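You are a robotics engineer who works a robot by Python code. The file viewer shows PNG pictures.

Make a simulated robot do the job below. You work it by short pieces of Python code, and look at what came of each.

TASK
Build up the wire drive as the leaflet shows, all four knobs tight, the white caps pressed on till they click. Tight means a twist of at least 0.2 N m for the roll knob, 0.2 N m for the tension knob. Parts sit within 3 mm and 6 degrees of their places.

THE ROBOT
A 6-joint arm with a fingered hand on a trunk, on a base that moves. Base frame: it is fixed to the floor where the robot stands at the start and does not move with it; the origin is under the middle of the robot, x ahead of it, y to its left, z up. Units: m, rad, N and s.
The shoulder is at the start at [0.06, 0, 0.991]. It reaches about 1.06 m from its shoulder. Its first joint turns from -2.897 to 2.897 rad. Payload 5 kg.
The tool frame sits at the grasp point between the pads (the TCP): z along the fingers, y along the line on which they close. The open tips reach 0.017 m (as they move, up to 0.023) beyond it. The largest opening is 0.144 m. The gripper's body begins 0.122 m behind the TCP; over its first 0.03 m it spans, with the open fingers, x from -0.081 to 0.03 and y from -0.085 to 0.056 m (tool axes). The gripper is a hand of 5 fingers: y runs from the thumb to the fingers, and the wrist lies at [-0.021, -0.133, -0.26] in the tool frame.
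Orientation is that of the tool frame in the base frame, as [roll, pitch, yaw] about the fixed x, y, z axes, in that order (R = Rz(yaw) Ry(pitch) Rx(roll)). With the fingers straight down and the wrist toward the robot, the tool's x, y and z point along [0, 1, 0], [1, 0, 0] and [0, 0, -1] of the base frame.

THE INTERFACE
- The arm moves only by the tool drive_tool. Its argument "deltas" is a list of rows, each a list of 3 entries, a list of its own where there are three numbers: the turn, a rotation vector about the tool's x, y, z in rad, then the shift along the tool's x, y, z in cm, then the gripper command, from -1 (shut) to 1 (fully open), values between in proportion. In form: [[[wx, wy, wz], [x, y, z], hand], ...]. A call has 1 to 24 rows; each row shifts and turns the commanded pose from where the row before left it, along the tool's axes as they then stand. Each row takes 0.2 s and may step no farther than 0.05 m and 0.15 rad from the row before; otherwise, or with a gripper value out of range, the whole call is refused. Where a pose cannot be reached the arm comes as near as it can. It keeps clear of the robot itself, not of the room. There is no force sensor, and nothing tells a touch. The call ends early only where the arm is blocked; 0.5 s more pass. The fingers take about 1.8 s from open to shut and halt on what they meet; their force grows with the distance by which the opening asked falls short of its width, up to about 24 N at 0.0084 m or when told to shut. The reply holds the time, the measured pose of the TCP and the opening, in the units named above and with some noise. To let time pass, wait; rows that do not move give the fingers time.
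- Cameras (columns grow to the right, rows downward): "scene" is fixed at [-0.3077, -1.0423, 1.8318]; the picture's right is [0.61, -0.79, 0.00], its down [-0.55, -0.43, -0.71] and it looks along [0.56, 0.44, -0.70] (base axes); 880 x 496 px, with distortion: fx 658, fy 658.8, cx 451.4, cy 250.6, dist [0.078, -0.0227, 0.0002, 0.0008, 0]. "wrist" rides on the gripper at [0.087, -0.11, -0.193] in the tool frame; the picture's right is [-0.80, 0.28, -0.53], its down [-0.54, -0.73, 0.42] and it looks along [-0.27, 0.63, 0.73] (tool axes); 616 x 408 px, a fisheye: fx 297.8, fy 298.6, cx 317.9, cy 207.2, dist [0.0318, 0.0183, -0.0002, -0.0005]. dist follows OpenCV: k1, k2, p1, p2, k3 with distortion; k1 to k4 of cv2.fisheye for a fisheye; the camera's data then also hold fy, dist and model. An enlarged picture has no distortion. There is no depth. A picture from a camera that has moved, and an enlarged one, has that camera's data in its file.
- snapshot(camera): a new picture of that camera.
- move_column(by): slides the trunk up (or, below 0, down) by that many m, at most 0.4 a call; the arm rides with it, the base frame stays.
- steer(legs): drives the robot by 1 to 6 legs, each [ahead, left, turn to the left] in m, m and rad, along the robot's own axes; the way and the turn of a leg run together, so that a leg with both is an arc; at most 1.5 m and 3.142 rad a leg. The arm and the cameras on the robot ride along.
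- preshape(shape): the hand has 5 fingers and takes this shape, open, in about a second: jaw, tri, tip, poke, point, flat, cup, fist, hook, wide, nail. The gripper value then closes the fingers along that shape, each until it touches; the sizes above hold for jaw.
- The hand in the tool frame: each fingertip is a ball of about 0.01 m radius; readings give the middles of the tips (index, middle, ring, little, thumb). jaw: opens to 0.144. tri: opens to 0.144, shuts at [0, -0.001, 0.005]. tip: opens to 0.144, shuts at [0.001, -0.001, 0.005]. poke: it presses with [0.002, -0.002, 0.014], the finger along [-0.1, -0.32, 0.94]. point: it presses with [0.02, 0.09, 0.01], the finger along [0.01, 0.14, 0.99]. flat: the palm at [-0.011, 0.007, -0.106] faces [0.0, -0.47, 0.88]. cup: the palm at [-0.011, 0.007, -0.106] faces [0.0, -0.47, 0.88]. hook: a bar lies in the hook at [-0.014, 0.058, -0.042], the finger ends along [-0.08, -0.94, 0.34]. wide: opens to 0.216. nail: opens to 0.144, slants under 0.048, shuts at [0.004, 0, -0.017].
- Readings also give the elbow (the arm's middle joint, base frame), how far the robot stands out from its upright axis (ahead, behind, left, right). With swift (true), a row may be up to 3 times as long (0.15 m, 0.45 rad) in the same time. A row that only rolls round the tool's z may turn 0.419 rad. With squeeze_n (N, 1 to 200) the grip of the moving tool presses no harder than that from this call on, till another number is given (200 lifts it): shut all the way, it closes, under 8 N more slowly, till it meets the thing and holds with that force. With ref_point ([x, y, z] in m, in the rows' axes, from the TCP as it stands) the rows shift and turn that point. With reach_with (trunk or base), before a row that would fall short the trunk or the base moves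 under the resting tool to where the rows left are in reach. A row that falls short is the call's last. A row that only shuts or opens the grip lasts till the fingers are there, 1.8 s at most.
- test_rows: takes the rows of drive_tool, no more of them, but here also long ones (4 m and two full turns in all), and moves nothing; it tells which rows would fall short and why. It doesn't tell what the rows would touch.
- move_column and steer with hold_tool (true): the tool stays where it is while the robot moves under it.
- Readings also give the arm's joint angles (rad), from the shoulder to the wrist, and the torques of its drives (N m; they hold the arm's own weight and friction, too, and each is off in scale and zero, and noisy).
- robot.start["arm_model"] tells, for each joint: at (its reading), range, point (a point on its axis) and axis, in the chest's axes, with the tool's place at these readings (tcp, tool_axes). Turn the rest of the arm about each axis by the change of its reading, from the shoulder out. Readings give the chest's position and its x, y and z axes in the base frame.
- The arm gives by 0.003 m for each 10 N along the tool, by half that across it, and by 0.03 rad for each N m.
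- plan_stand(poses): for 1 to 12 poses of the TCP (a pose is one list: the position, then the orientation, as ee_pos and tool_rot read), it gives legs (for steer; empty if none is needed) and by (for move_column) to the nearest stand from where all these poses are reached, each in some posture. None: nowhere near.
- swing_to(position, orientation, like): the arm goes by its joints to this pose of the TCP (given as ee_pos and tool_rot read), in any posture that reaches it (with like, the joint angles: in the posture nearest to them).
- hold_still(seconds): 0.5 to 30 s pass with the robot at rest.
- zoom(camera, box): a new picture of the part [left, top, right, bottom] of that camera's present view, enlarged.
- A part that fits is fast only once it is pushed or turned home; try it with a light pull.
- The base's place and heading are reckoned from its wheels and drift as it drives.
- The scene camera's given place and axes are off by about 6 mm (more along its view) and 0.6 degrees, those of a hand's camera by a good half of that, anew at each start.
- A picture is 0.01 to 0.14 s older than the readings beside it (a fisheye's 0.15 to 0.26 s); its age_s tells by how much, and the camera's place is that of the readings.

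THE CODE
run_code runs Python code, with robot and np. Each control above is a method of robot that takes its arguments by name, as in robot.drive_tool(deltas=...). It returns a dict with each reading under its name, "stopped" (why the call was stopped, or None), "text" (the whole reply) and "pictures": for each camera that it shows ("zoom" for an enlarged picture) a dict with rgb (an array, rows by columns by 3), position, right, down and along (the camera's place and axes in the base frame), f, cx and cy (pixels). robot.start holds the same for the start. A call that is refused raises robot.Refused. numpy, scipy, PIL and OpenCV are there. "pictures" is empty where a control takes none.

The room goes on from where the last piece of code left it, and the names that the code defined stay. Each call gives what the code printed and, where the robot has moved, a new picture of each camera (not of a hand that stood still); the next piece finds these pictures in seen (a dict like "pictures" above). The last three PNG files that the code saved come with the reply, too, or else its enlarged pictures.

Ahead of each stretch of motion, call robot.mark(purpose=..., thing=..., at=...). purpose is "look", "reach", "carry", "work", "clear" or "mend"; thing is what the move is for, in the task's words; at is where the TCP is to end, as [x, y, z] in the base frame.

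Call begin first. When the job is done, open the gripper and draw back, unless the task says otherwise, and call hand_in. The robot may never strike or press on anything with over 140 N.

Request:
begin()

```text
The code runs in /workdir/runs/start0.
time_s: 0.0
ee_pos: [0.0829, -0.448, 1.1681]
tool_rot: [-3.141, -0.001, 1.572]
width: 0.1436
shape: jaw
fingertips: [[0.0091, 0.0809, 0.005], [-0.0162, 0.0819, 0.0064], [-0.0386, 0.0825, -0.0002], [-0.061, 0.08, -0.0261], [0.0002, -0.0832, 0.0026]]
joint angles: [1.799, 0.115, 0.0, 1.328, -0.18, 2.279, -2.503]
joint torques: [0.28, -21.04, -0.57, -13.91, 2.13, 1.8, 0.0]
elbow: [0.0427, -0.0782, 1.3395]
trunk travel left (down, up): [-0.4, 0.19]
robot x, y, heading: [0.0005, -0.0012, 0.003]
stands out: [0.319, 0.319, 0.319, 0.537]
chest position: [-0.0009, -0.0011, 0.9911]
chest axes: [[1.0, 0.0, 0.0005], [0.0, 1.0, 0.0008], [-0.0005, -0.0008, 1.0]]
at 0 s; pictures: scene, wrist
```

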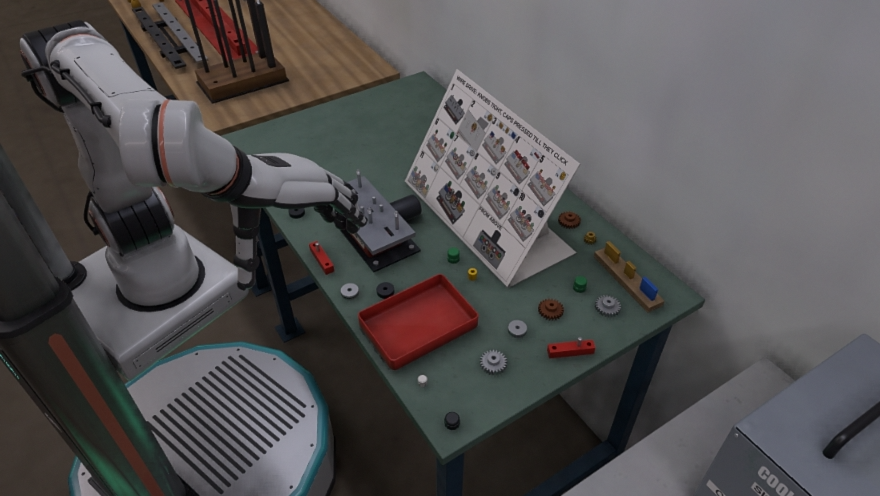

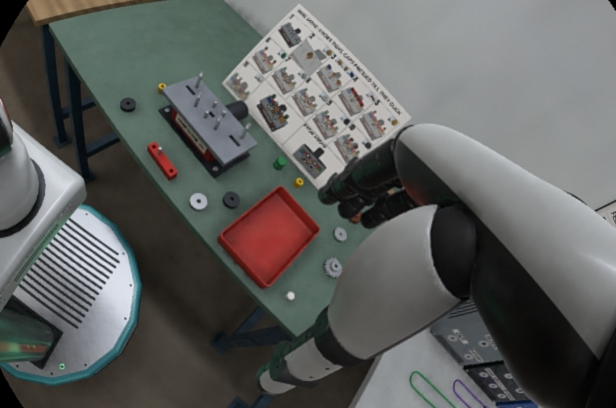

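```python
import cv2, numpy as np
from PIL import Image
print({k:(v if k not in('pictures','text') else None) for k,v in robot.start.items()})
print({k:{a:b for a,b in v.items() if a!='rgb'} for k,v in robot.start['pictures'].items()})
r=robot.zoom(camera='scene',box=[395,60,595,290])
p=r['pictures']['zoom']
print({a:b for a,b in p.items() if a!='rgb'}, p['rgb'].shape)
```

```text
{'stopped': None, 'text': None, 'time_s': 0.0, 'ee_pos': [0.0829, -0.448, 1.1681], 'tool_rot': [-3.141, -0.001, 1.572], 'width': 0.1436, 'shape': 'jaw', 'fingertips': [[0.0091, 0.0809, 0.005], [-0.0162, 0.0819, 0.0064], [-0.0386, 0.0825, -0.0002], [-0.061, 0.08, -0.0261], [0.0002, -0.0832, 0.0026]], 'joint angles': [1.799, 0.115, 0.0, 1.328, -0.18, 2.279, -2.503], 'joint torques': [0.28, -21.04, -0.57, -13.91, 2.13, 1.8, 0.0], 'elbow': [0.0427, -0.0782, 1.3395], 'trunk travel left (down, up)': [-0.4, 0.19], 'robot x, y, heading': [0.0005, -0.0012, 0.003], 'stands out': [0.319, 0.319, 0.319, 0.537], 'chest position': [-0.0009, -0.0011, 0.9911], 'chest axes': [[1.0, 0.0, 0.0005], [0.0, 1.0, 0.0008], [-0.0005, -0.0008, 1.0]], 'pictures': None, 'arm_model': {'at': [1.79926, 0.11467, 0.0, 1.32732, -0.17907, 2.27888, -2.5028], 'range': [[-2.86234, 2.86234], [-1.46608, 2.05949], [0.0, 0.0], [0.03491, 2.56563], [-2.86234, 2.86234], [-2.86234, 2.86234], [-3.00197, 3.00197]], 'point': [[0.0604, 0.0007, -0.1714], [0.0605, 0.0008, 0.0002], [0.0578, -0.0109, 0.1056], [0.0428, -0.0762, 0.3472], [0.0144, -0.1981, 0.403], [-0.0482, -0.4676, 0.4391], [-0.0061, -0.4676, 0.3831]], 'axis': [[-0.0005, -0.0008, -1.0], [0.974, -0.2264, -0.0003], [0.0, 0.0, 0.0], [0.974, -0.2264, -0.0003], [-0.2245, -0.9659, 0.1293], [0.7131, -0.6955, -0.0886], [0.6014, -0.0008, -0.799]], 'slides': [False, False, False, False, False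, False, False], 'tcp': [0.085, -0.4465, 0.1788], 'tool_axes': [[0.0002, 1.0, -0.0009], [1.0, -0.0002, -0.0005], [-0.0005, -0.0009, -1.0]]}}
{'scene': {'position': array([-0.3077, -1.0423,  1.8318]), 'right': array([ 0.6126, -0.7904,  0.    ]), 'down': array([-0.5546, -0.4299, -0.7125]), 'along': array([ 0.5631,  0.4365, -0.7017]), 'f': 658.0, 'cx': 451.4, 'cy': 250.6, 'fy': 658.8, 'dist': array([ 0.078 , -0.0227,  0.0002,  0.0008,  0.    ]), 'model': 'radial', 'age_s': 0.039}, 'wrist': {'position': array([-0.0251, -0.36  ,  1.3608]), 'right': array([ 0.2829, -0.7976,  0.5329]), 'down': array([-0.7259, -0.5411, -0.4245]), 'along': array([ 0.6269, -0.2667, -0.7321]), 'f': 297.8, 'cx': 317.9, 'cy': 207.2, 'fy': 298.6, 'dist': array([ 0.0318,  0.0183, -0.0002, -0.0005]), 'model': 'fisheye', 'age_s': 0.178}}
{'position': array([-0.3077, -1.0423,  1.8318]), 'right': array([ 0.6126, -0.7904,  0.    ]), 'down': array([-0.5546, -0.4299, -0.7125]), 'along': array([ 0.5631,  0.4365, -0.7017]), 'f': 1432.5, 'cx': 345.6, 'cy': 411.6, 'age_s': 0.039} (497, 880, 3)
at 0 s; pictures: 002_zoom.png
```

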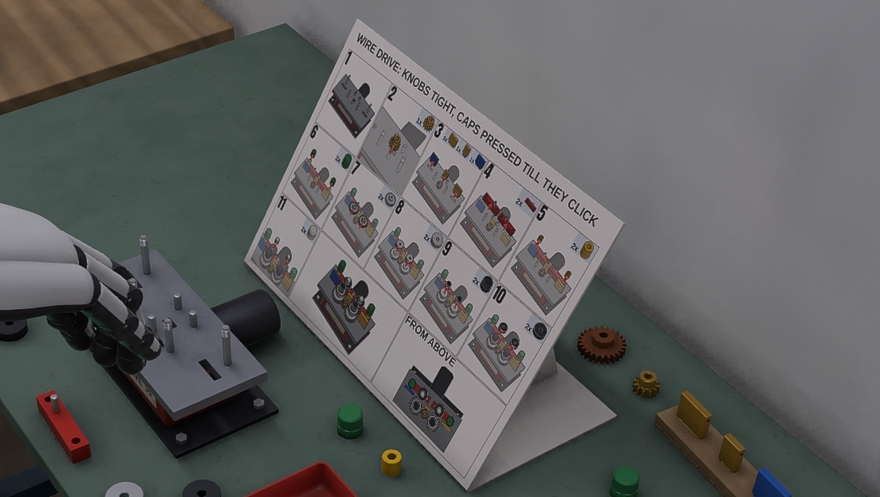

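```python
def camd(p): return {a:b for a,b in p.items() if a!='rgb'}
SC=camd(robot.start['pictures']['scene'])
def proj(c,P):
    P=np.atleast_2d(np.asarray(P,float))-c['position']
    x=P@c['right'];y=P@c['down'];z=P@c['along']
    m=c.get('model')
    fy=c.get('fy',c['f'])
    if m=='fisheye':
        r=np.hypot(x,y);th=np.arctan2(r,z);k=c['dist']
        td=th*(1+k[0]*th**2+k[1]*th**4+k[2]*th**6+k[3]*th**8)
        a=x/np.maximum(r,1e-12)*td;b=y/np.maximum(r,1e-12)*td
    elif m=='radial':
        a=x/z;b=y/z;k1,k2,p1,p2,k3=c['dist'];r2=a*a+b*b
        d=1+k1*r2+k2*r2**2+k3*r2**3
        a,b=a*d+2*p1*a*b+p2*(r2+2*a*a), b*d+p1*(r2+2*b*b)+2*p2*a*b
    else: a=x/z;b=y/z
    return np.stack([a*c['f']+c['cx'],b*fy+c['cy']],-1)
def ray(c,uv):
    uv=np.atleast_2d(np.asarray(uv,float));m=c.get('model');fy=c.get('fy',c['f'])
    K=np.array([[c['f'],0,c['cx']],[0,fy,c['cy']],[0,0,1]])
    if m=='fisheye':
        a=(uv[:,0]-c['cx'])/c['f'];b=(uv[:,1]-c['cy'])/fy;td=np.hypot(a,b);th=td.copy();k=c['dist']
        for i in range(30): th=td/(1+k[0]*th**2+k[1]*th**4+k[2]*th**6+k[3]*th**8)
        d=np.stack([a/np.maximum(td,1e-12)*np.sin(th),b/np.maximum(td,1e-12)*np.sin(th),np.cos(th)],-1)
    elif m=='radial':
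        n=cv2.undistortPoints(uv.reshape(-1,1,2),K,np.array(c['dist'])).reshape(-1,2);d=np.c_[n,np.ones(len(n))]
    else: d=np.c_[(uv[:,0]-c['cx'])/c['f'],(uv[:,1]-c['cy'])/fy,np.ones(len(uv))]
    D=d@np.array([c['right'],c['down'],c['along']])
    return D/np.linalg.norm(D,axis=1,keepdims=True)
def onz(c,uv,z):
    D=ray(c,uv);t=(z-c['position'][2])/D[:,2]
    return (c['position']+D*t[:,None]).squeeze()
Z=[]
for top in range(50,440,70):
    for left in range(200,720,130):
        r=robot.zoom(camera='scene',box=[left,top,left+146,top+82])
        Z.append(r['pictures']['zoom'])
print(len(Z),camd(Z[0]),r['time_s'] if 'time_s' in r else None)
def render(Zs,Pgrid):
    H,W,_=Pgrid.shape;acc=np.zeros((H,W,3));ws=np.zeros((H,W))
    for z in Zs:
        uv=proj(z,Pgrid.reshape(-1,3)).reshape(H,W,2).astype(np.float32)
        h,w,_=z['rgb'].shape
        wt=np.clip(np.minimum(np.minimum(uv[...,0],w-1-uv[...,0]),np.minimum(uv[...,1],h-1-uv[...,1])),0,30)
        if wt.max()<=0: continue
        im=cv2.remap(z['rgb'],uv[...,0],uv[...,1],cv2.INTER_CUBIC)
        acc+=im*wt[...,None];ws+=wt
    return (acc/np.maximum(ws,1e-9)[...,None]).clip(0,255).astype(np.uint8)
# virtual pinhole
def virt(c,u0,v0,u1,v1,s):
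    U,V=np.meshgrid(np.arange(u0,u1,1/s),np.arange(v0,v1,1/s))
    d=np.stack([(U-c['cx'])/c['f'],(V-c['cy'])/c['f'],np.ones_like(U)],-1)@np.array([c['right'],c['down'],c['along']])
    return c['position']+d
# leaflet rectification through corner directions
cs=np.array([[357,19],[624,223],[470,491],[245,262]],float)
W,H=2100,1500
Hm=cv2.getPerspectiveTransform(np.float32([[0,0],[W,0],[W,H],[0,H]]),np.float32(cs))
U,V=np.meshgrid(np.arange(W),np.arange(H))
uv=cv2.perspectiveTransform(np.stack([U,V],-1).reshape(-1,1,2).astype(np.float64),Hm).reshape(-1,2)
G=(p['position']+ray(p,uv)).reshape(H,W,3)
L=render(Z,G)
L=np.clip(L*1.5,0,255).astype(np.uint8)
Image.fromarray(L).save('leaf.png')
Image.fromarray(np.clip(render(Z,virt(SC,200,50,720,460,3.5))*1.4,0,255).astype(np.uint8)).save('table.png')
```

```text
24 {'position': array([-0.3077, -1.0423,  1.8318]), 'right': array([ 0.6126, -0.7904,  0.    ]), 'down': array([-0.5546, -0.4299, -0.7125]), 'along': array([ 0.5631,  0.4365, -0.7017]), 'f': 4007.5, 'cx': 1514.9, 'cy': 1210.1, 'age_s': 0.039} None
at 0 s; pictures: table.png
```

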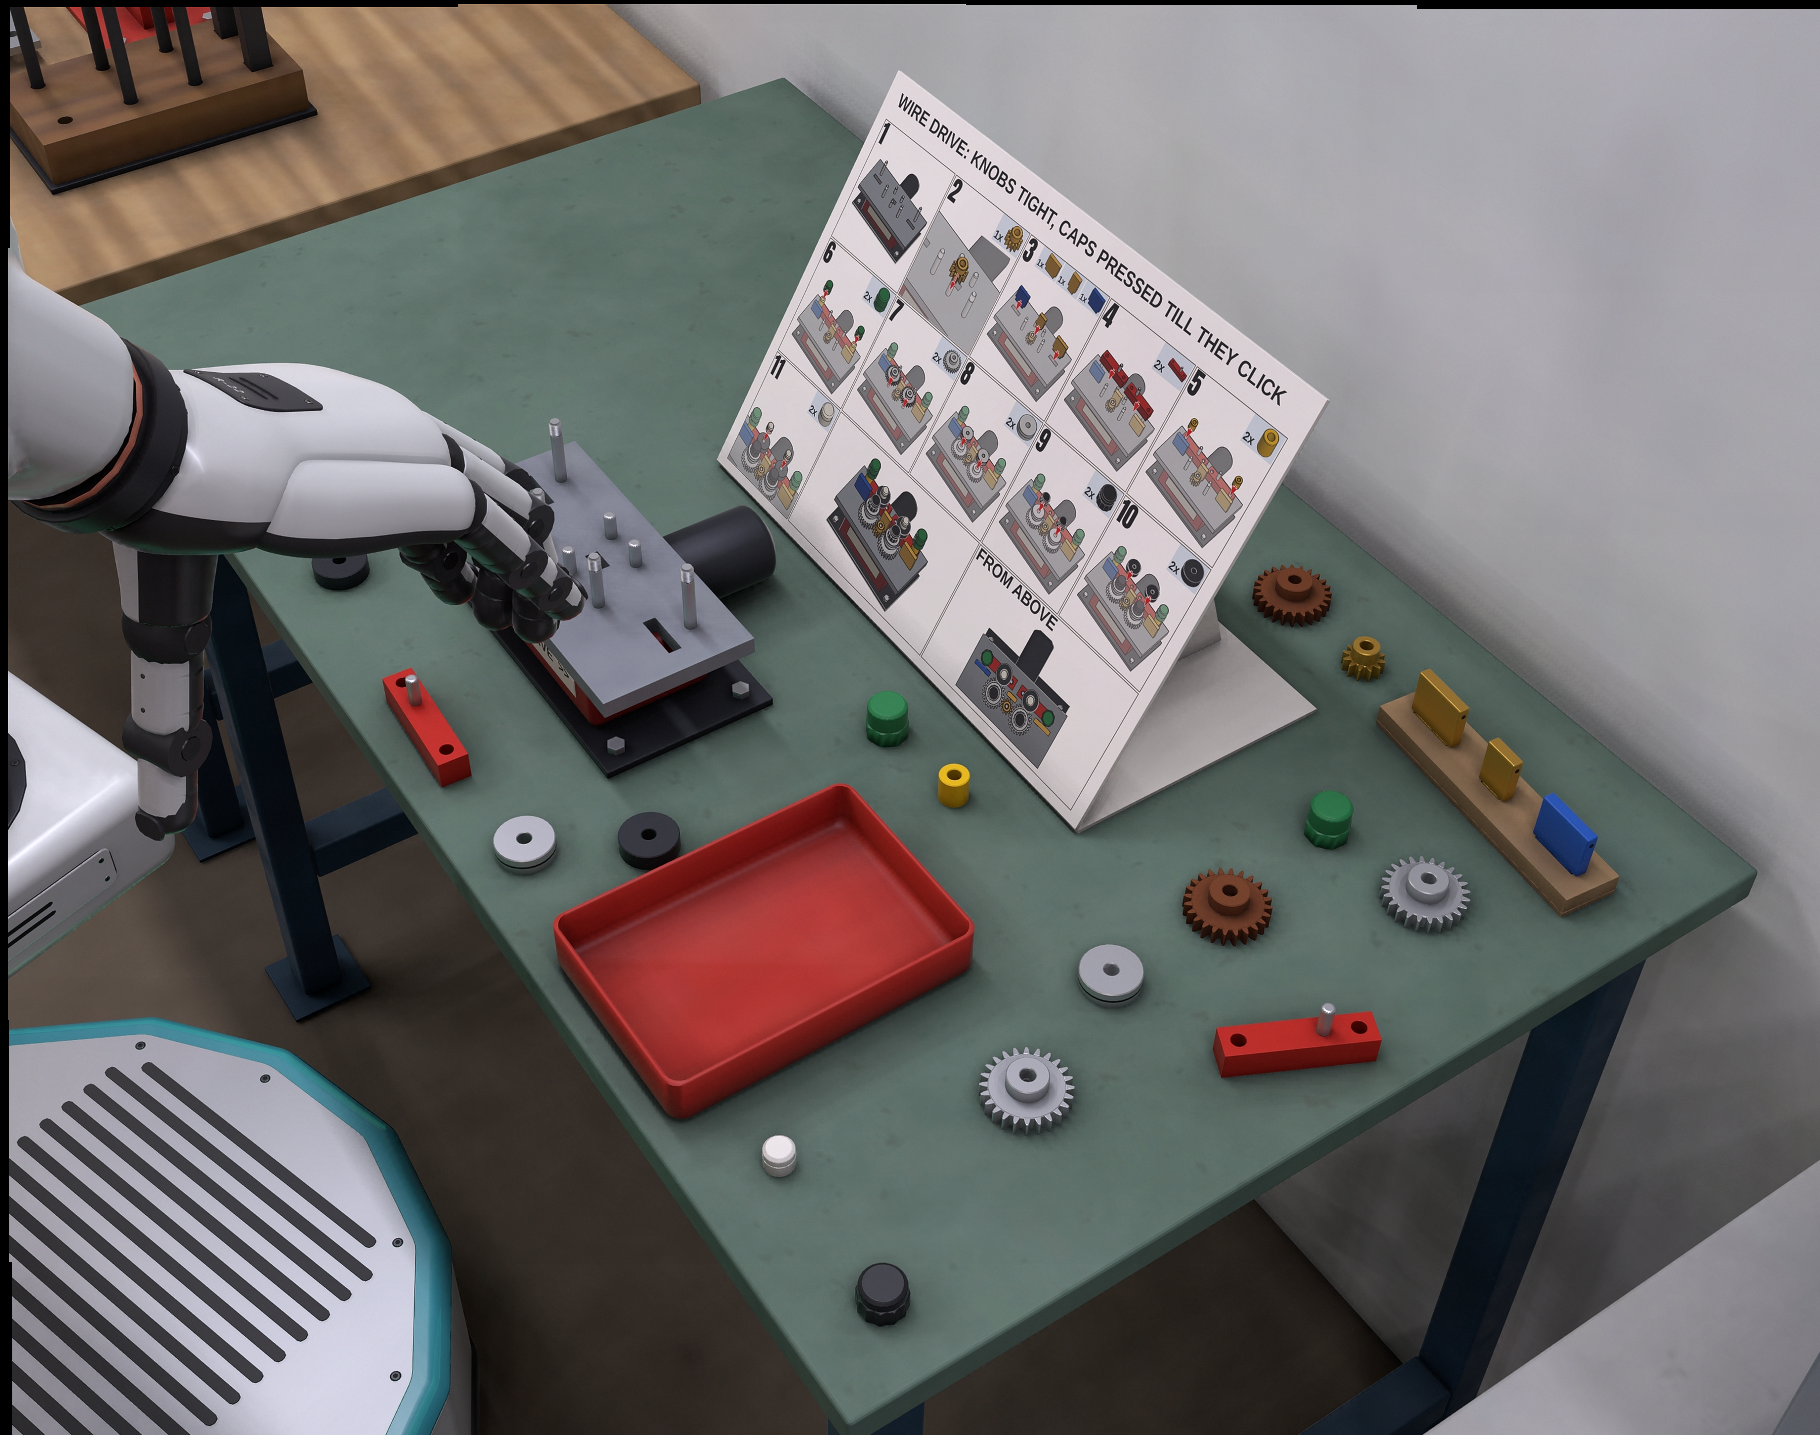

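View /workdir/runs/start0/leaf.png

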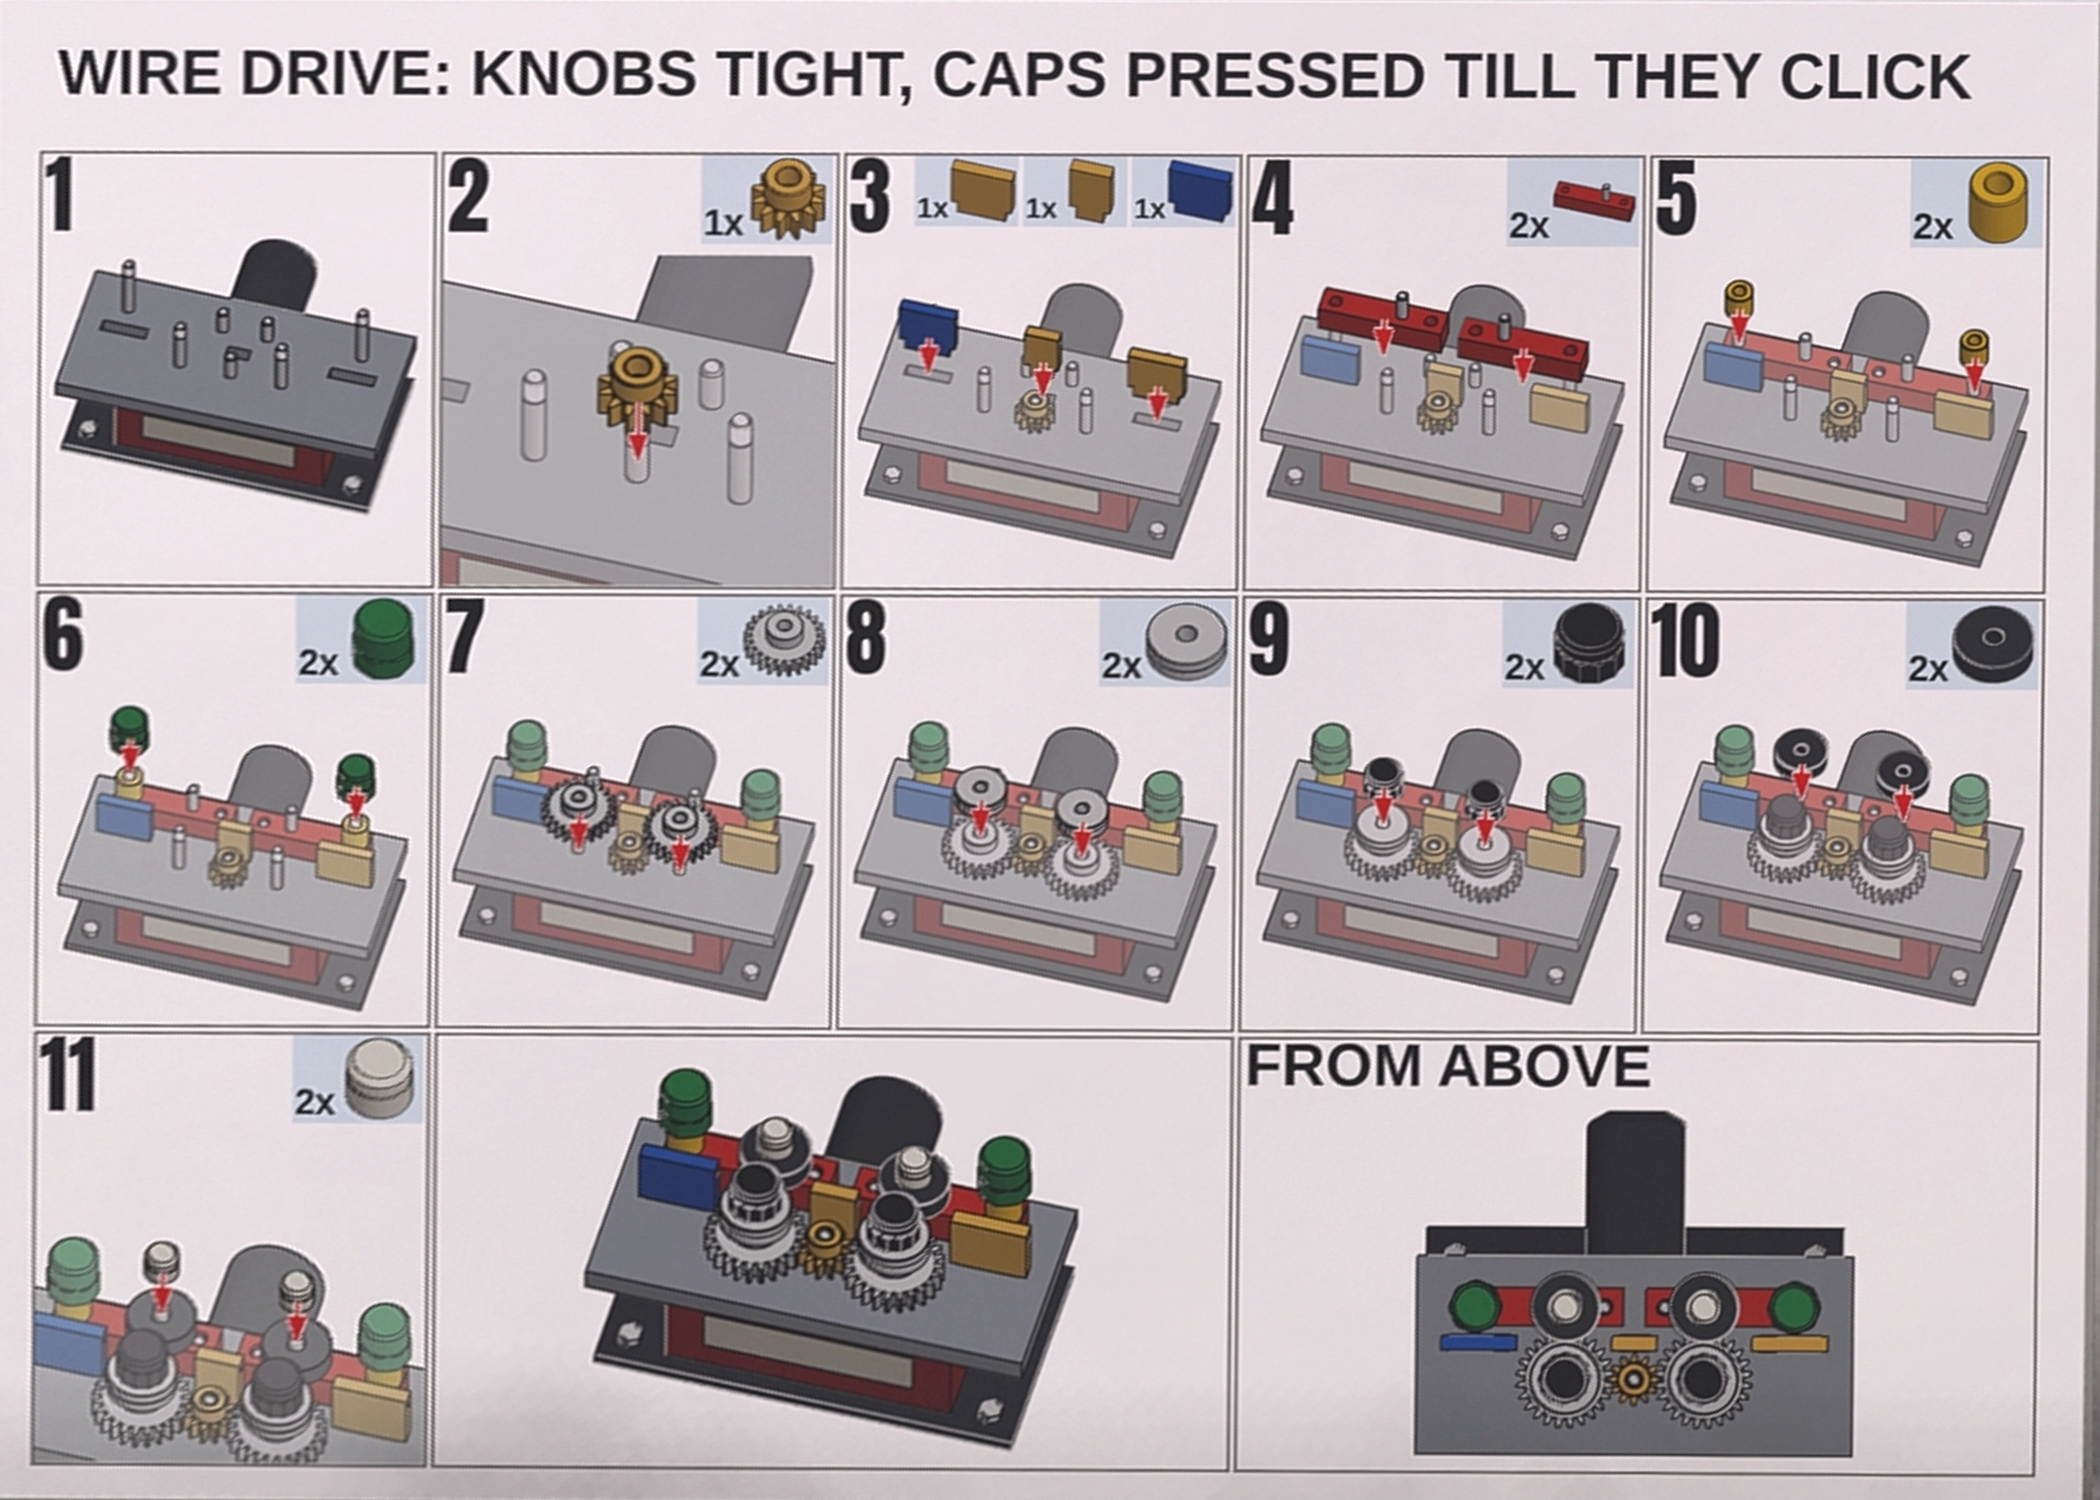

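```python
W0=camd(robot.start['pictures']['wrist'])
r=robot.zoom(camera='wrist',box=[60,0,360,320]);w0=r['pictures']['zoom'];print(camd(w0),w0['rgb'].shape)
r=robot.zoom(camera='wrist',box=[145,65,270,180]);w1=r['pictures']['zoom'];print(camd(w1),w1['rgb'].shape)
r=robot.zoom(camera='wrist',box=[40,20,190,140]);w2=r['pictures']['zoom'];print(camd(w2),w2['rgb'].shape)
```

```text
{'position': array([-0.0251, -0.36  ,  1.3608]), 'right': array([ 0.2829, -0.7976,  0.5329]), 'down': array([-0.7259, -0.5411, -0.4245]), 'along': array([ 0.6269, -0.2667, -0.7321]), 'f': 383.7, 'cx': 537.2, 'cy': 418.5, 'age_s': 0.178} (616, 616, 3)
{'position': array([-0.0251, -0.36  ,  1.3608]), 'right': array([ 0.2829, -0.7976,  0.5329]), 'down': array([-0.7259, -0.5411, -0.4245]), 'along': array([ 0.6269, -0.2667, -0.7321]), 'f': 1150.9, 'cx': 803.0, 'cy': 690.4, 'age_s': 0.178} (616, 616, 3)
{'position': array([-0.0251, -0.36  ,  1.3608]), 'right': array([ 0.2829, -0.7976,  0.5329]), 'down': array([-0.7259, -0.5411, -0.4245]), 'along': array([ 0.6269, -0.2667, -0.7321]), 'f': 599.4, 'cx': 892.8, 'cy': 680.4, 'age_s': 0.178} (616, 616, 3)
at 0 s; pictures: 027_zoom.png, 028_zoom.png, 029_zoom.png
```

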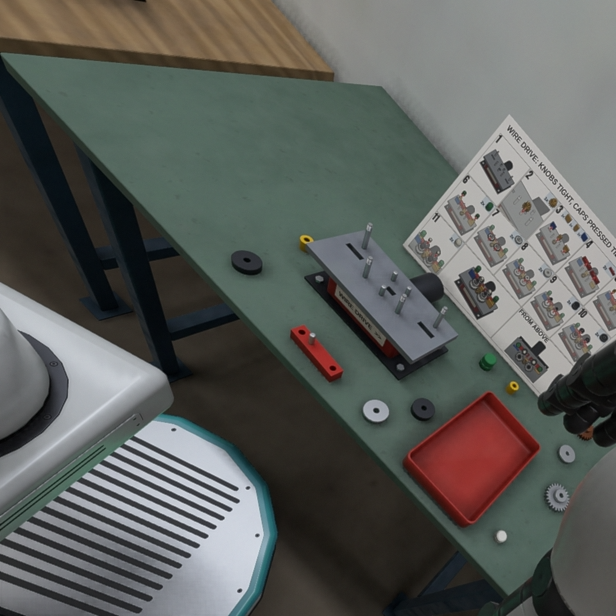

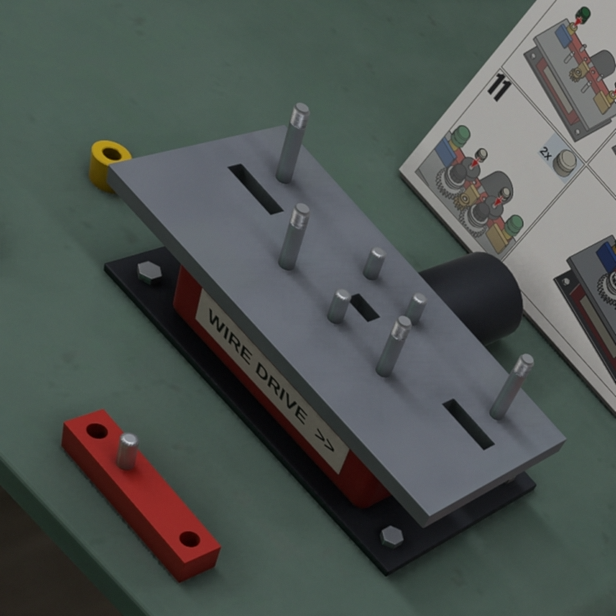

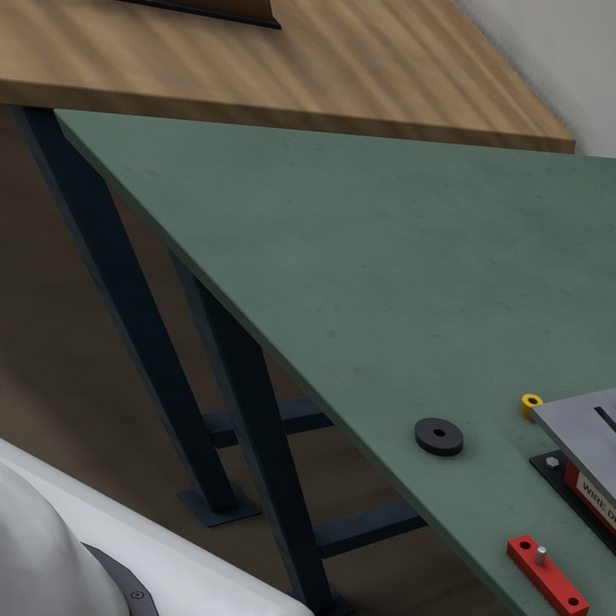

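```python
def tri(obs):
    A=np.zeros((3,3));b=np.zeros(3)
    for c,uv in obs:
        d=ray(c,uv)[0];M=np.eye(3)-np.outer(d,d);A+=M;b+=M@c['position']
    P=np.linalg.solve(A,b)
    res=[np.linalg.norm(np.cross(P-c['position'],ray(c,uv)[0])) for c,uv in obs]
    return P,np.array(res)
np.set_printoptions(precision=4,suppress=True,linewidth=160)
T0=dict(SC);T0.pop('model');T0.pop('dist');T0.pop('fy');T0['f']=658*3.5;T0['cx']=(451.4-200)*3.5;T0['cy']=(250.6-50)*3.5
for n,a,b in [('tensL',(555,422),(302,108)),('tensR',(687,567),(527,358)),('rollR',(594,557),(404,321)),('pivL',(609,516),(378,252)),('pivR',(635,543),(419,297)),('pin',(569,550),(343,294)),('cornerFR',(604,704),(428,516)),('cornerBR',(753,636),(566,439)),('baseFR',(609,772),(387,571)),('armpin',(412,679),(128,438)),('armhole',(446,749),(189,539))]:
    print(n,*tri([(T0,a),(w1,b)]))
for n,a,b in [('roll',(524,838),(376,410)),('press',(649,834),(423,408)),('cap',(779,1148),(501,535)),('sleeve',(954,775),(514,385)),('tabcorner',(785,78),(382,86))]:
    print(n,*tri([(T0,a),(w0,b)]))
r=robot.zoom(camera='wrist',box=[210,130,380,330])
r=robot.zoom(camera='wrist',box=[180,0,440,200])
r=robot.zoom(camera='scene',box=[200,130,346,212])
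```

```text
tensL [ 0.5059 -0.1437  0.9078] [0.0031 0.0031]
tensR [ 0.4459 -0.31    0.9133] [0.0032 0.0032]
rollR [ 0.4257 -0.2513  0.9037] [0.0034 0.0034]
pivL [ 0.4794 -0.2121  0.8808] [0.0033 0.0033]
pivR [ 0.4699 -0.2429  0.8805] [0.0034 0.0034]
pin [ 0.4385 -0.2153  0.8812] [0.0037 0.0037]
cornerFR [ 0.3592 -0.3152  0.8667] [0.0045 0.0045]
cornerBR [ 0.4581 -0.3489  0.8688] [0.004 0.004]
baseFR [ 0.3604 -0.3104  0.8037] [0.0049 0.0049]
armpin [ 0.3231 -0.1826  0.836 ] [0.0051 0.0051]
armhole [ 0.3023 -0.2301  0.8206] [0.0052 0.0052]
roll [ 0.2834 -0.3135  0.8134] [0.0047 0.0047]
press [ 0.3324 -0.3691  0.8113] [0.0049 0.0049]
cap [ 0.2063 -0.5736  0.8164] [0.0042 0.0042]
sleeve [ 0.4798 -0.4876  0.8189] [0.0024 0.0024]
tabcorner [1.1052 0.1598 0.7871] [0.0004 0.0004]
at 0 s; pictures: 030_zoom.png, 031_zoom.png, 032_zoom.png
```

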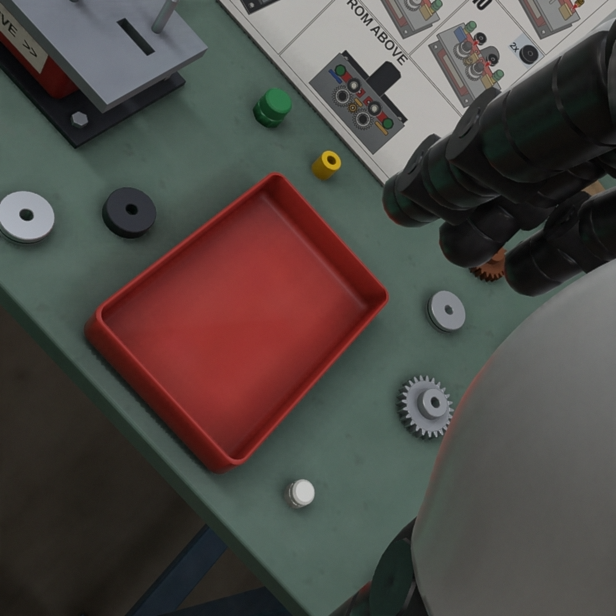

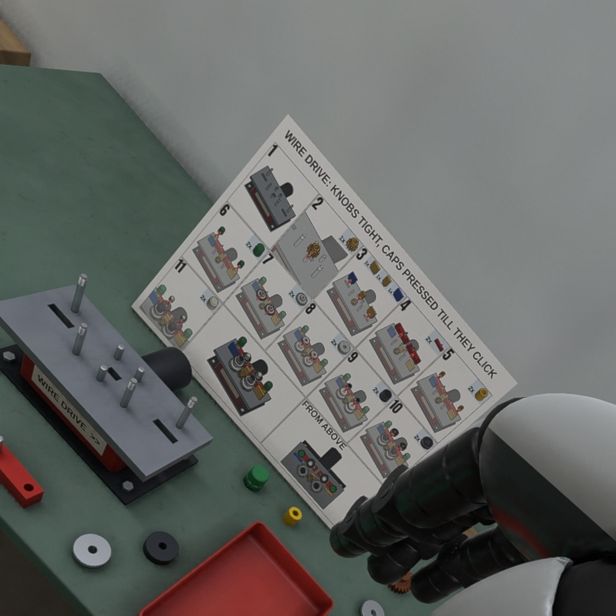

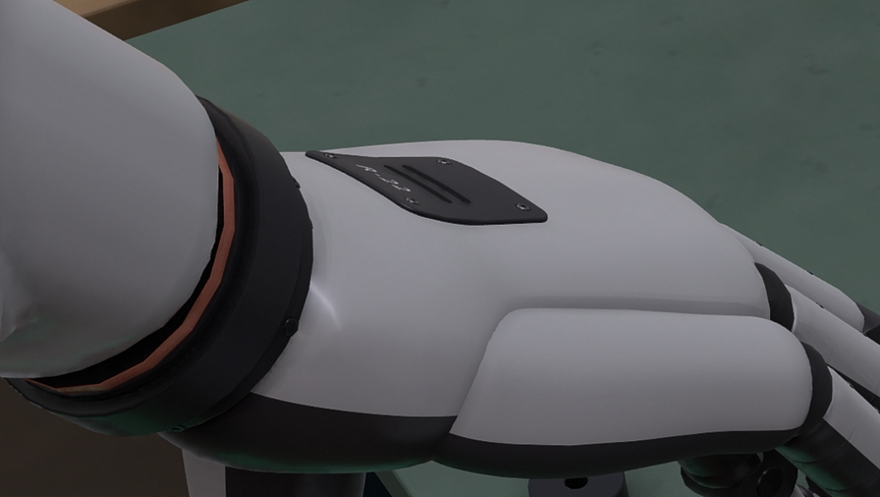

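```python
def topmap(Zs,z,x0,x1,y0,y1,res,gain=1.4,grid=0.1):
    xs=np.arange(x1,x0,-res);ys=np.arange(y1,y0,-res)
    Y,X=np.meshgrid(ys,xs)
    im=np.clip(render(Zs,np.stack([X,Y,np.full_like(X,z)],-1))*gain,0,255).astype(np.uint8)
    if grid:
        for x in np.arange(np.ceil(x0/grid)*grid,x1,grid):
            v=int((x1-x)/res);cv2.line(im,(0,v),(im.shape[1],v),(255,255,0),1);cv2.putText(im,'%.2f'%x,(2,v-2),0,0.5,(255,255,0))
        for y in np.arange(np.ceil(y0/grid)*grid,y1,grid):
            u=int((y1-y)/res);cv2.line(im,(u,0),(u,im.shape[0]),(255,255,0),1);cv2.putText(im,'%.2f'%y,(u+2,12),0,0.5,(255,255,0))
    return im
Image.fromarray(topmap(Z,0.80,0.0,1.2,-1.0,0.4,0.001)).save('top.png')
for n,a,b in [('leafTL',(899,71),(511,114)),('leafBL',(718,464),(403,245))]:
    print(n,*tri([(T0,a),(w0,b)]))
for n,uv,z in [('leafBR',(1078,832),.8),('foot',(1316,708),.8),('tabFR',(850,1427),.8),('tabBR',(1756,871),.8),('pinion',(1366,645),.82),('g1',(1441,692),.85),('g2',(1502,753),.85),('g3',(1566,814),.85),('green1',(887,706),.826),('green2',(1331,805),.826),('gear1',(1428,879),.82),('gear2',(1027,1075),.82),('roll2',(1111,969),.812),('arm2',(1298,1034),.816),('knob',(883,1283),.82)]:
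    print(n,onz(T0,uv,z))
print(onz(w0,(2,53),.8))
```

```text
leafTL [ 0.7836 -0.212   1.0652] [0.0008 0.0008]
leafBL [ 0.6417 -0.1597  0.7969] [0.0016 0.0016]
leafBR [ 0.5052 -0.5635  0.8   ]
foot [ 0.6862 -0.6232  0.8   ]
tabFR [ 0.1164 -0.6953  0.8   ]
tabBR [ 0.7262 -0.8996  0.8   ]
pinion [ 0.7368 -0.6276  0.82  ]
g1 [ 0.6969 -0.6968  0.85  ]
g2 [ 0.6726 -0.7501  0.85  ]
g3 [ 0.6505 -0.8021  0.85  ]
green1 [ 0.4994 -0.4222  0.826 ]
green2 [ 0.595  -0.6824  0.826 ]
gear1 [ 0.5835 -0.7542  0.82  ]
gear2 [ 0.3269 -0.6505  0.82  ]
roll2 [ 0.4209 -0.6426  0.812 ]
arm2 [ 0.4429 -0.7505  0.816 ]
knob [ 0.1791 -0.6669  0.82  ]
[0.4586 0.3528 0.8   ]
at 0 s; pictures: top.png
```

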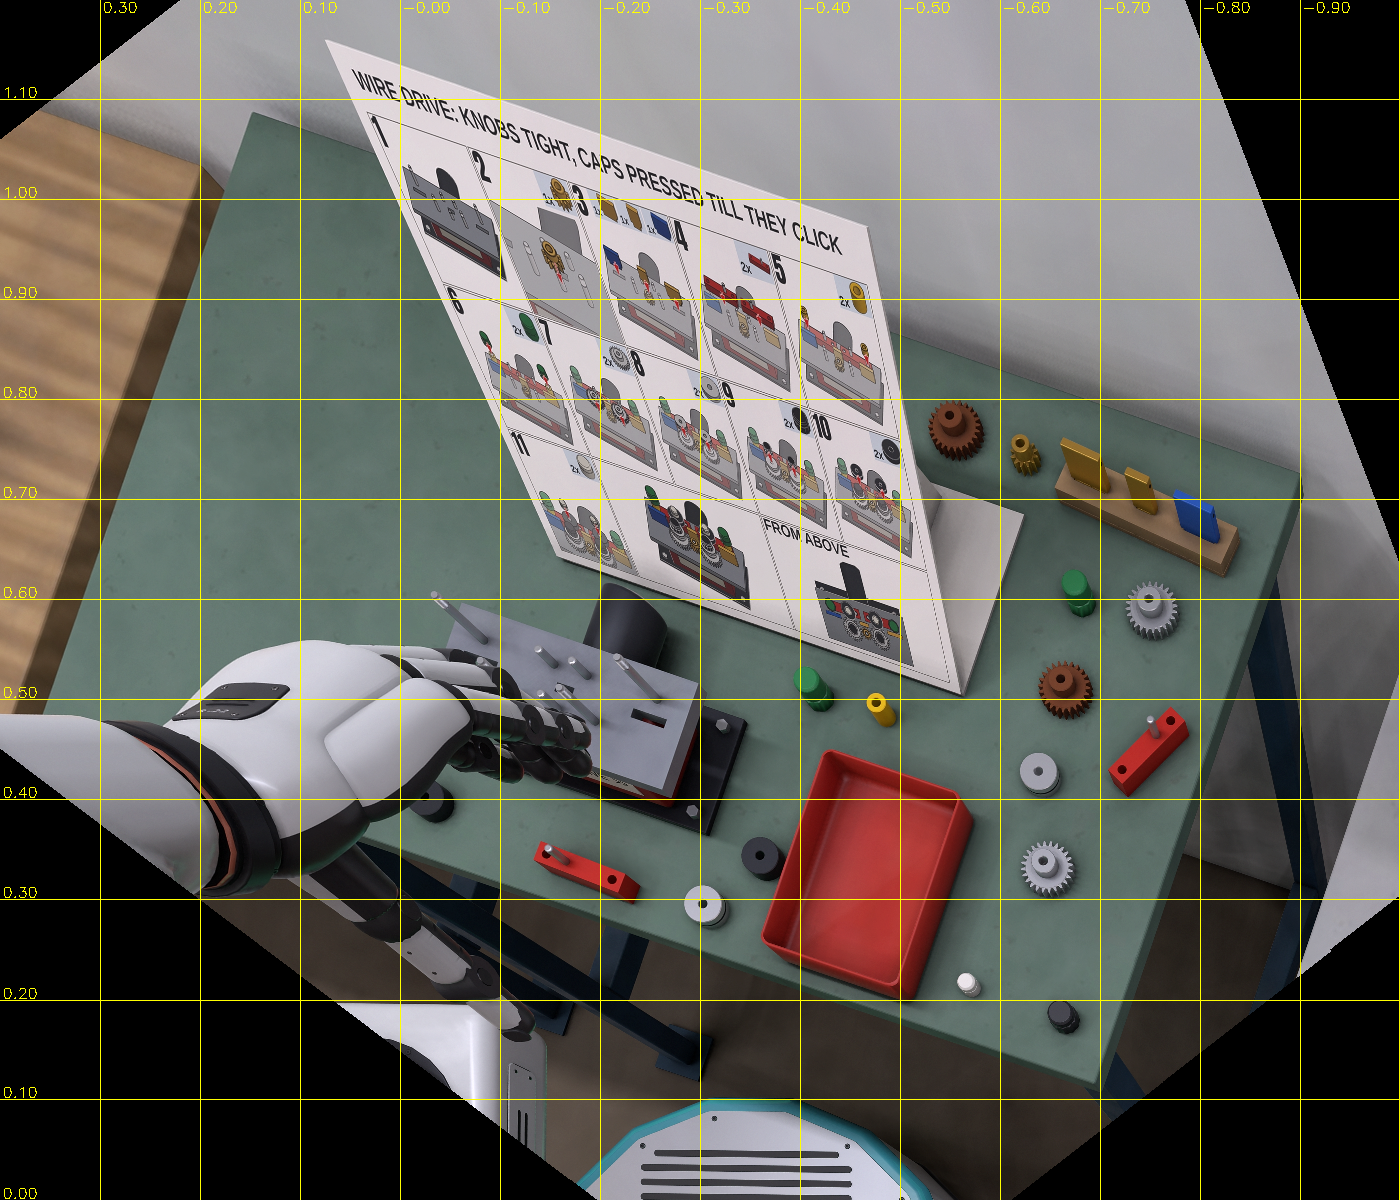

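```python
from scipy.spatial.transform import Rotation as Rot
from scipy.optimize import least_squares
AM=robot.start['arm_model']
JI=[0,1,3,4,5,6]
Q0=np.array(AM['at']);PT=np.array(AM['point']);AX=np.array(AM['axis']);RG=np.array(AM['range'])
TCP0=np.array(AM['tcp']);RT0=np.array(AM['tool_axes']).T
def fk(q,chest=np.array([0,0,0.991]),pts=False):
    R=np.eye(3);t=np.zeros(3);P=[];Ax=[]
    for j in JI:
        a=AX[j]/np.linalg.norm(AX[j])
        P.append(R@PT[j]+t+chest);Ax.append(R@a)
        Rj=Rot.from_rotvec(a*(q[j]-Q0[j])).as_matrix()
        t=t+R@(PT[j]-Rj@PT[j]);R=R@Rj
    if pts: return R@TCP0+t+chest,R@RT0,np.array(P),np.array(Ax)
    return R@TCP0+t+chest,R@RT0
def ik(p,R,q,chest=np.array([0,0,0.991]),it=60):
    q=np.array(q,float)
    for i in range(it):
        p1,R1,P,A=fk(q,chest,True)
        e=np.r_[p-p1,0.3*Rot.from_matrix(R@R1.T).as_rotvec()]
        if np.linalg.norm(e)<1e-5:break
        J=np.r_[np.cross(A,p1-P).T,0.3*A.T]
        dq=J.T@np.linalg.solve(J@J.T+1e-5*np.eye(6),e)
        dq*=min(1,0.25/np.abs(dq).max())
        q[JI]=np.clip(q[JI]+dq,RG[JI,0],RG[JI,1])
    return q,np.linalg.norm(e),np.linalg.svd(J)[1][-1] if i>0 else 1
def Rdown(a,tilt=0,lean=0):
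    # a: heading (deg) of the tool's y axis; tilt about y, lean about x
    a=np.radians(a);y=np.array([np.cos(a),np.sin(a),0]);z=np.array([0,0,-1.]);x=np.cross(y,z)
    return np.c_[x,y,z]@Rot.from_rotvec([0,np.radians(tilt),0]).as_matrix()@Rot.from_rotvec([np.radians(lean),0,0]).as_matrix()
def track(p,R,q,chest=np.array([0,0,0.991]),n=15):
    p0,R0=fk(q,chest);w=Rot.from_matrix(R@R0.T).as_rotvec()
    for s in np.linspace(0,1,n+1)[1:]:
        q,e,sv=ik(p0+(p-p0)*s,Rot.from_rotvec(w*s).as_matrix()@R0,q,chest)
    return q,e,sv
print(Rdown(0))
for name,P in [('drive',[0.44,-0.215,0.9]),('tensL',[0.506,-0.144,0.93]),('tensR',[0.446,-0.31,0.93]),('pinion',[0.737,-0.628,0.815]),('g3',[0.65,-0.80,0.84]),('arm1',[0.32,-0.19,0.81]),('knob',[0.18,-0.667,0.81])]:
    qq,e,sv=track(np.array(P)+[0,0,0.],Rdown(-20),Q0)
    for rng in (range(-20,-200,-20),range(0,160,20)):
        q=qq.copy()
        for a in rng:
            q,e,sv=track(np.array(P),Rdown(a),q,n=4)
            if e<1e-3:print(name,a,q.round(2),round(e,3),round(sv,3))
```

```text
[[ 0.  1.  0.]
 [ 1.  0.  0.]
 [ 0.  0. -1.]]
drive -20 [ 0.66 -0.27  0.    2.4   0.32  0.5  -0.79] 0.0 1
drive -40 [ 0.51 -0.31  0.    2.42 -0.41  0.47  0.31] 0.0 0.046
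drive -60 [ 0.36 -0.27  0.    2.39 -0.9   0.71  1.02] 0.0 0.074
drive -80 [ 0.26 -0.17  0.    2.3  -1.06  1.02  1.35] 0.0 0.108
drive -100 [ 0.21 -0.05  0.    2.18 -1.1   1.31  1.54] 0.0 0.13
drive -120 [ 0.21  0.08  0.    2.04 -1.09  1.56  1.69] 0.0 0.128
drive -140 [ 0.24  0.19  0.    1.9  -1.06  1.79  1.81] 0.0 0.119
drive -160 [ 0.29  0.29  0.    1.77 -1.02  1.98  1.93] 0.0 0.108
drive -180 [ 0.36  0.37  0.    1.66 -0.95  2.13  2.08] 0.0 0.098
drive 0 [ 0.77 -0.18  0.    2.32  0.56  0.76 -1.5 ] 0.0 0.08
drive 20 [ 0.82 -0.06  0.    2.2   0.51  1.05 -1.93] 0.0 0.113
drive 40 [ 0.83  0.06  0.    2.06  0.37  1.31 -2.26] 0.0 0.133
drive 60 [ 0.8   0.18  0.    1.92  0.18  1.56 -2.56] 0.0 0.128
drive 80 [ 0.75  0.28  0.    1.78 -0.02  1.79 -2.86] 0.0 0.121
tensL -20 [ 0.36 -0.24  0.    2.29 -0.11  0.52 -0.16] 0.0 1
tensL -40 [ 0.23 -0.23  0.    2.28 -0.7   0.66  0.68] 0.0 0.068
tensL -60 [ 0.11 -0.16  0.    2.22 -0.98  0.95  1.13] 0.0 0.099
tensL -80 [ 0.04 -0.05  0.    2.11 -1.08  1.25  1.37] 0.0 0.126
tensL -100 [ 0.02  0.07  0.    1.97 -1.12  1.53  1.53] 0.0 0.124
tensL -120 [ 0.04  0.19  0.    1.82 -1.12  1.79  1.65] 0.0 0.115
tensL -140 [ 0.08  0.3   0.    1.67 -1.11  2.02  1.76] 0.0 0.102
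tensL -160 [ 0.14  0.4   0.    1.55 -1.08  2.22  1.89] 0.0 0.088
tensL -180 [ 0.21  0.46  0.    1.45 -1.02  2.37  2.05] 0.0 0.076
tensL 0 [ 0.49 -0.19  0.    2.24  0.38  0.66 -1.05] 0.0 0.069
tensL 20 [ 0.57 -0.09  0.    2.14  0.48  0.94 -1.61] 0.0 0.1
tensL 40 [ 0.61  0.03  0.    2.01  0.4   1.22 -2.01] 0.0 0.13
tensL 60 [ 0.6   0.16  0.    1.86  0.25  1.49 -2.34] 0.0 0.127
tensL 80 [ 0.56  0.27  0.    1.71  0.06  1.75 -2.66] 0.0 0.119
tensL 100 [ 0.51  0.37  0.    1.58 -0.17  1.99 -2.99] 0.0 0.107
tensR -20 [ 0.85 -0.11  0.    2.17  0.39  0.66 -1.06] 0.0 1
tensR -40 [ 0.73 -0.16  0.    2.22 -0.08  0.51 -0.2 ] 0.0 0.053
tensR -60 [ 0.6  -0.16  0.    2.21 -0.68  0.64  0.65] 0.0 0.068
tensR -80 [ 0.49 -0.09  0.    2.15 -0.97  0.92  1.1 ] 0.0 0.098
tensR -100 [ 0.43  0.01  0.    2.04 -1.08  1.23  1.35] 0.0 0.122
tensR -120 [ 0.4   0.13  0.    1.89 -1.12  1.52  1.5 ] 0.0 0.12
tensR -140 [ 0.42  0.26  0.    1.74 -1.13  1.79  1.62] 0.0 0.11
tensR -160 [ 0.45  0.37  0.    1.58 -1.13  2.04  1.72] 0.0 0.096
tensR -180 [ 0.51  0.47  0.    1.44 -1.12  2.27  1.83] 0.0 0.081
tensR 0 [ 0.92 -0.01  0.    2.06  0.48  0.94 -1.61] 0.0 0.102
tensR 20 [ 0.95  0.11  0.    1.93  0.39  1.23 -2.  ] 0.0 0.126
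tensR 40 [ 0.95  0.23  0.    1.77  0.24  1.51 -2.34] 0.0 0.122
tensR 60 [ 0.91  0.35  0.    1.61  0.04  1.78 -2.66] 0.0 0.113
arm1 -120 [ 0.21 -0.09  0.    2.49 -1.06  1.28  1.98] 0.0 0.134
arm1 -140 [ 0.25  0.03  0.    2.36 -0.96  1.44  2.09] 0.0 0.14
arm1 -160 [ 0.32  0.13  0.    2.24 -0.86  1.58  2.21] 0.0 0.136
arm1 -180 [ 0.41  0.2   0.    2.15 -0.75  1.68  2.34] 0.0 0.132
arm1 20 [ 1.07 -0.15  0.    2.55  0.63  1.01 -2.34] 0.0 0.104
arm1 40 [ 1.04 -0.02  0.    2.42  0.44  1.2  -2.58] 0.0 0.127
arm1 60 [ 0.98  0.09  0.    2.29  0.24  1.38 -2.79] 0.0 0.136
knob -20 [ 1.59  0.72  0.    1.35  0.44  1.16 -1.96] 0.0 1
knob -40 [ 1.56  0.6   0.    1.54  0.57  0.82 -1.62] 0.0 0.086
knob -60 [ 1.51  0.52  0.    1.68  0.55  0.51 -1.14] 0.0 0.059
knob -80 [ 1.43  0.47  0.    1.75  0.    0.32 -0.19] 0.0 0.04
knob -100 [ 1.35  0.48  0.    1.75 -0.78  0.45  0.84] 0.0 0.052
knob -120 [ 1.27  0.52  0.    1.67 -1.02  0.75  1.23] 0.0 0.08
knob -140 [ 1.22  0.61  0.    1.52 -1.08  1.08  1.4 ] 0.0 0.096
knob -160 [ 1.2   0.74  0.    1.32 -1.11  1.42  1.49] 0.0 0.089
knob -180 [ 1.2   0.88  0.    1.06 -1.15  1.78  1.53] 0.0 0.07
knob 0 [ 1.59  0.87  0.    1.09  0.24  1.51 -2.27] 0.0 0.08
knob 20 [ 1.57  1.05  0.    0.77 -0.01  1.91 -2.61] 0.0 0.055
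at 0 s; pictures: none, as the robot has not moved
```

```python
qs,e,sv=track(np.array([0.66,0,0.85]),Rdown(0),track(np.array([0.44,-0.215,0.9]),Rdown(-20),Q0)[0])
print(qs,e)
for dz in (-0.05,0,0.06,0.12,0.18):
  ch=np.array([0,0,0.991+dz])
  for z in (0.81,0.96):
    s=''
    for a in (-60,-30,-15,0,15,30,60):
        qa=track(np.array([0.66,0,z]),Rdown(a),qs,ch)[0]
        out=[]
        for sg in (-1,1):
            q=qa.copy();r=0.6
            while 0.1<r<1.2:
                q,e,sv=ik(np.array([0.06+r+sg*0.01,0,z]),Rdown(a),q,ch,it=25)
                if e>3e-4 or q[3]<0.25 or q[3]>2.54:break
                r+=sg*0.01
            out.append(r)
        s+=' %d:[%.2f %.2f]'%(a,*out)
    print(dz,z,s)
def pose(p,R): return list(map(float,p))+list(map(float,Rot.from_matrix(R).as_euler('xyz')))
print(robot.plan_stand(poses=[pose([0.737,-0.628,0.815],Rdown(-25)),pose([0.65,-0.80,0.84],Rdown(-24)),pose([0.44,-0.215,0.9],Rdown(-20)),pose([0.32,-0.19,0.81],Rdown(-20))]))
```

```text
[ 0.0477  0.2226  0.      1.9982  0.0275  0.3198 -0.2217] 5.480157181134503e-07
-0.05 0.81  -60:[0.35 0.83] -30:[0.41 0.88] -15:[0.42 0.89] 0:[0.42 0.89] 15:[0.40 0.87] 30:[0.37 0.85] 60:[0.30 0.79]
-0.05 0.96  -60:[0.16 0.79] -30:[0.25 0.84] -15:[0.26 0.85] 0:[0.26 0.84] 15:[0.24 0.83] 30:[0.20 0.81] 60:[0.12 0.75]
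0 0.81  -60:[0.37 0.84] -30:[0.42 0.88] -15:[0.44 0.89] 0:[0.43 0.89] 15:[0.42 0.88] 30:[0.39 0.86] 60:[0.32 0.80]
0 0.96  -60:[0.26 0.81] -30:[0.33 0.85] -15:[0.34 0.86] 0:[0.34 0.86] 15:[0.32 0.85] 30:[0.29 0.83] 60:[0.21 0.77]
0.06 0.81  -60:[0.38 0.84] -30:[0.43 0.89] -15:[0.44 0.90] 0:[0.44 0.90] 15:[0.43 0.88] 30:[0.40 0.86] 60:[0.33 0.80]
0.06 0.96  -60:[0.32 0.82] -30:[0.38 0.87] -15:[0.39 0.88] 0:[0.39 0.88] 15:[0.38 0.87] 30:[0.35 0.84] 60:[0.27 0.78]
0.12 0.81  -60:[0.38 0.84] -30:[0.43 0.89] -15:[0.44 0.90] 0:[0.57 0.90] 15:[0.43 0.88] 30:[0.40 0.86] 60:[0.33 0.80]
0.12 0.96  -60:[0.36 0.83] -30:[0.41 0.88] -15:[0.43 0.89] 0:[0.42 0.89] 15:[0.41 0.88] 30:[0.38 0.86] 60:[0.31 0.79]
0.18 0.81  -60:[0.36 0.83] -30:[0.42 0.88] -15:[0.46 0.89] 0:[0.60 0.60] 15:[0.48 0.88] 30:[0.42 0.86] 60:[0.35 0.79]
0.18 0.96  -60:[0.37 0.84] -30:[0.43 0.89] -15:[0.44 0.90] 0:[0.44 0.89] 15:[0.43 0.88] 30:[0.40 0.86] 60:[0.33 0.80]
{'stopped': None, 'text': 'legs: [[0.15, -0.3, 0.0]]\nby: -0.2', 'legs': [[0.15, -0.3, 0.0]], 'by': -0.2, 'pictures': {}}
at 0 s; pictures: scene, wrist
```

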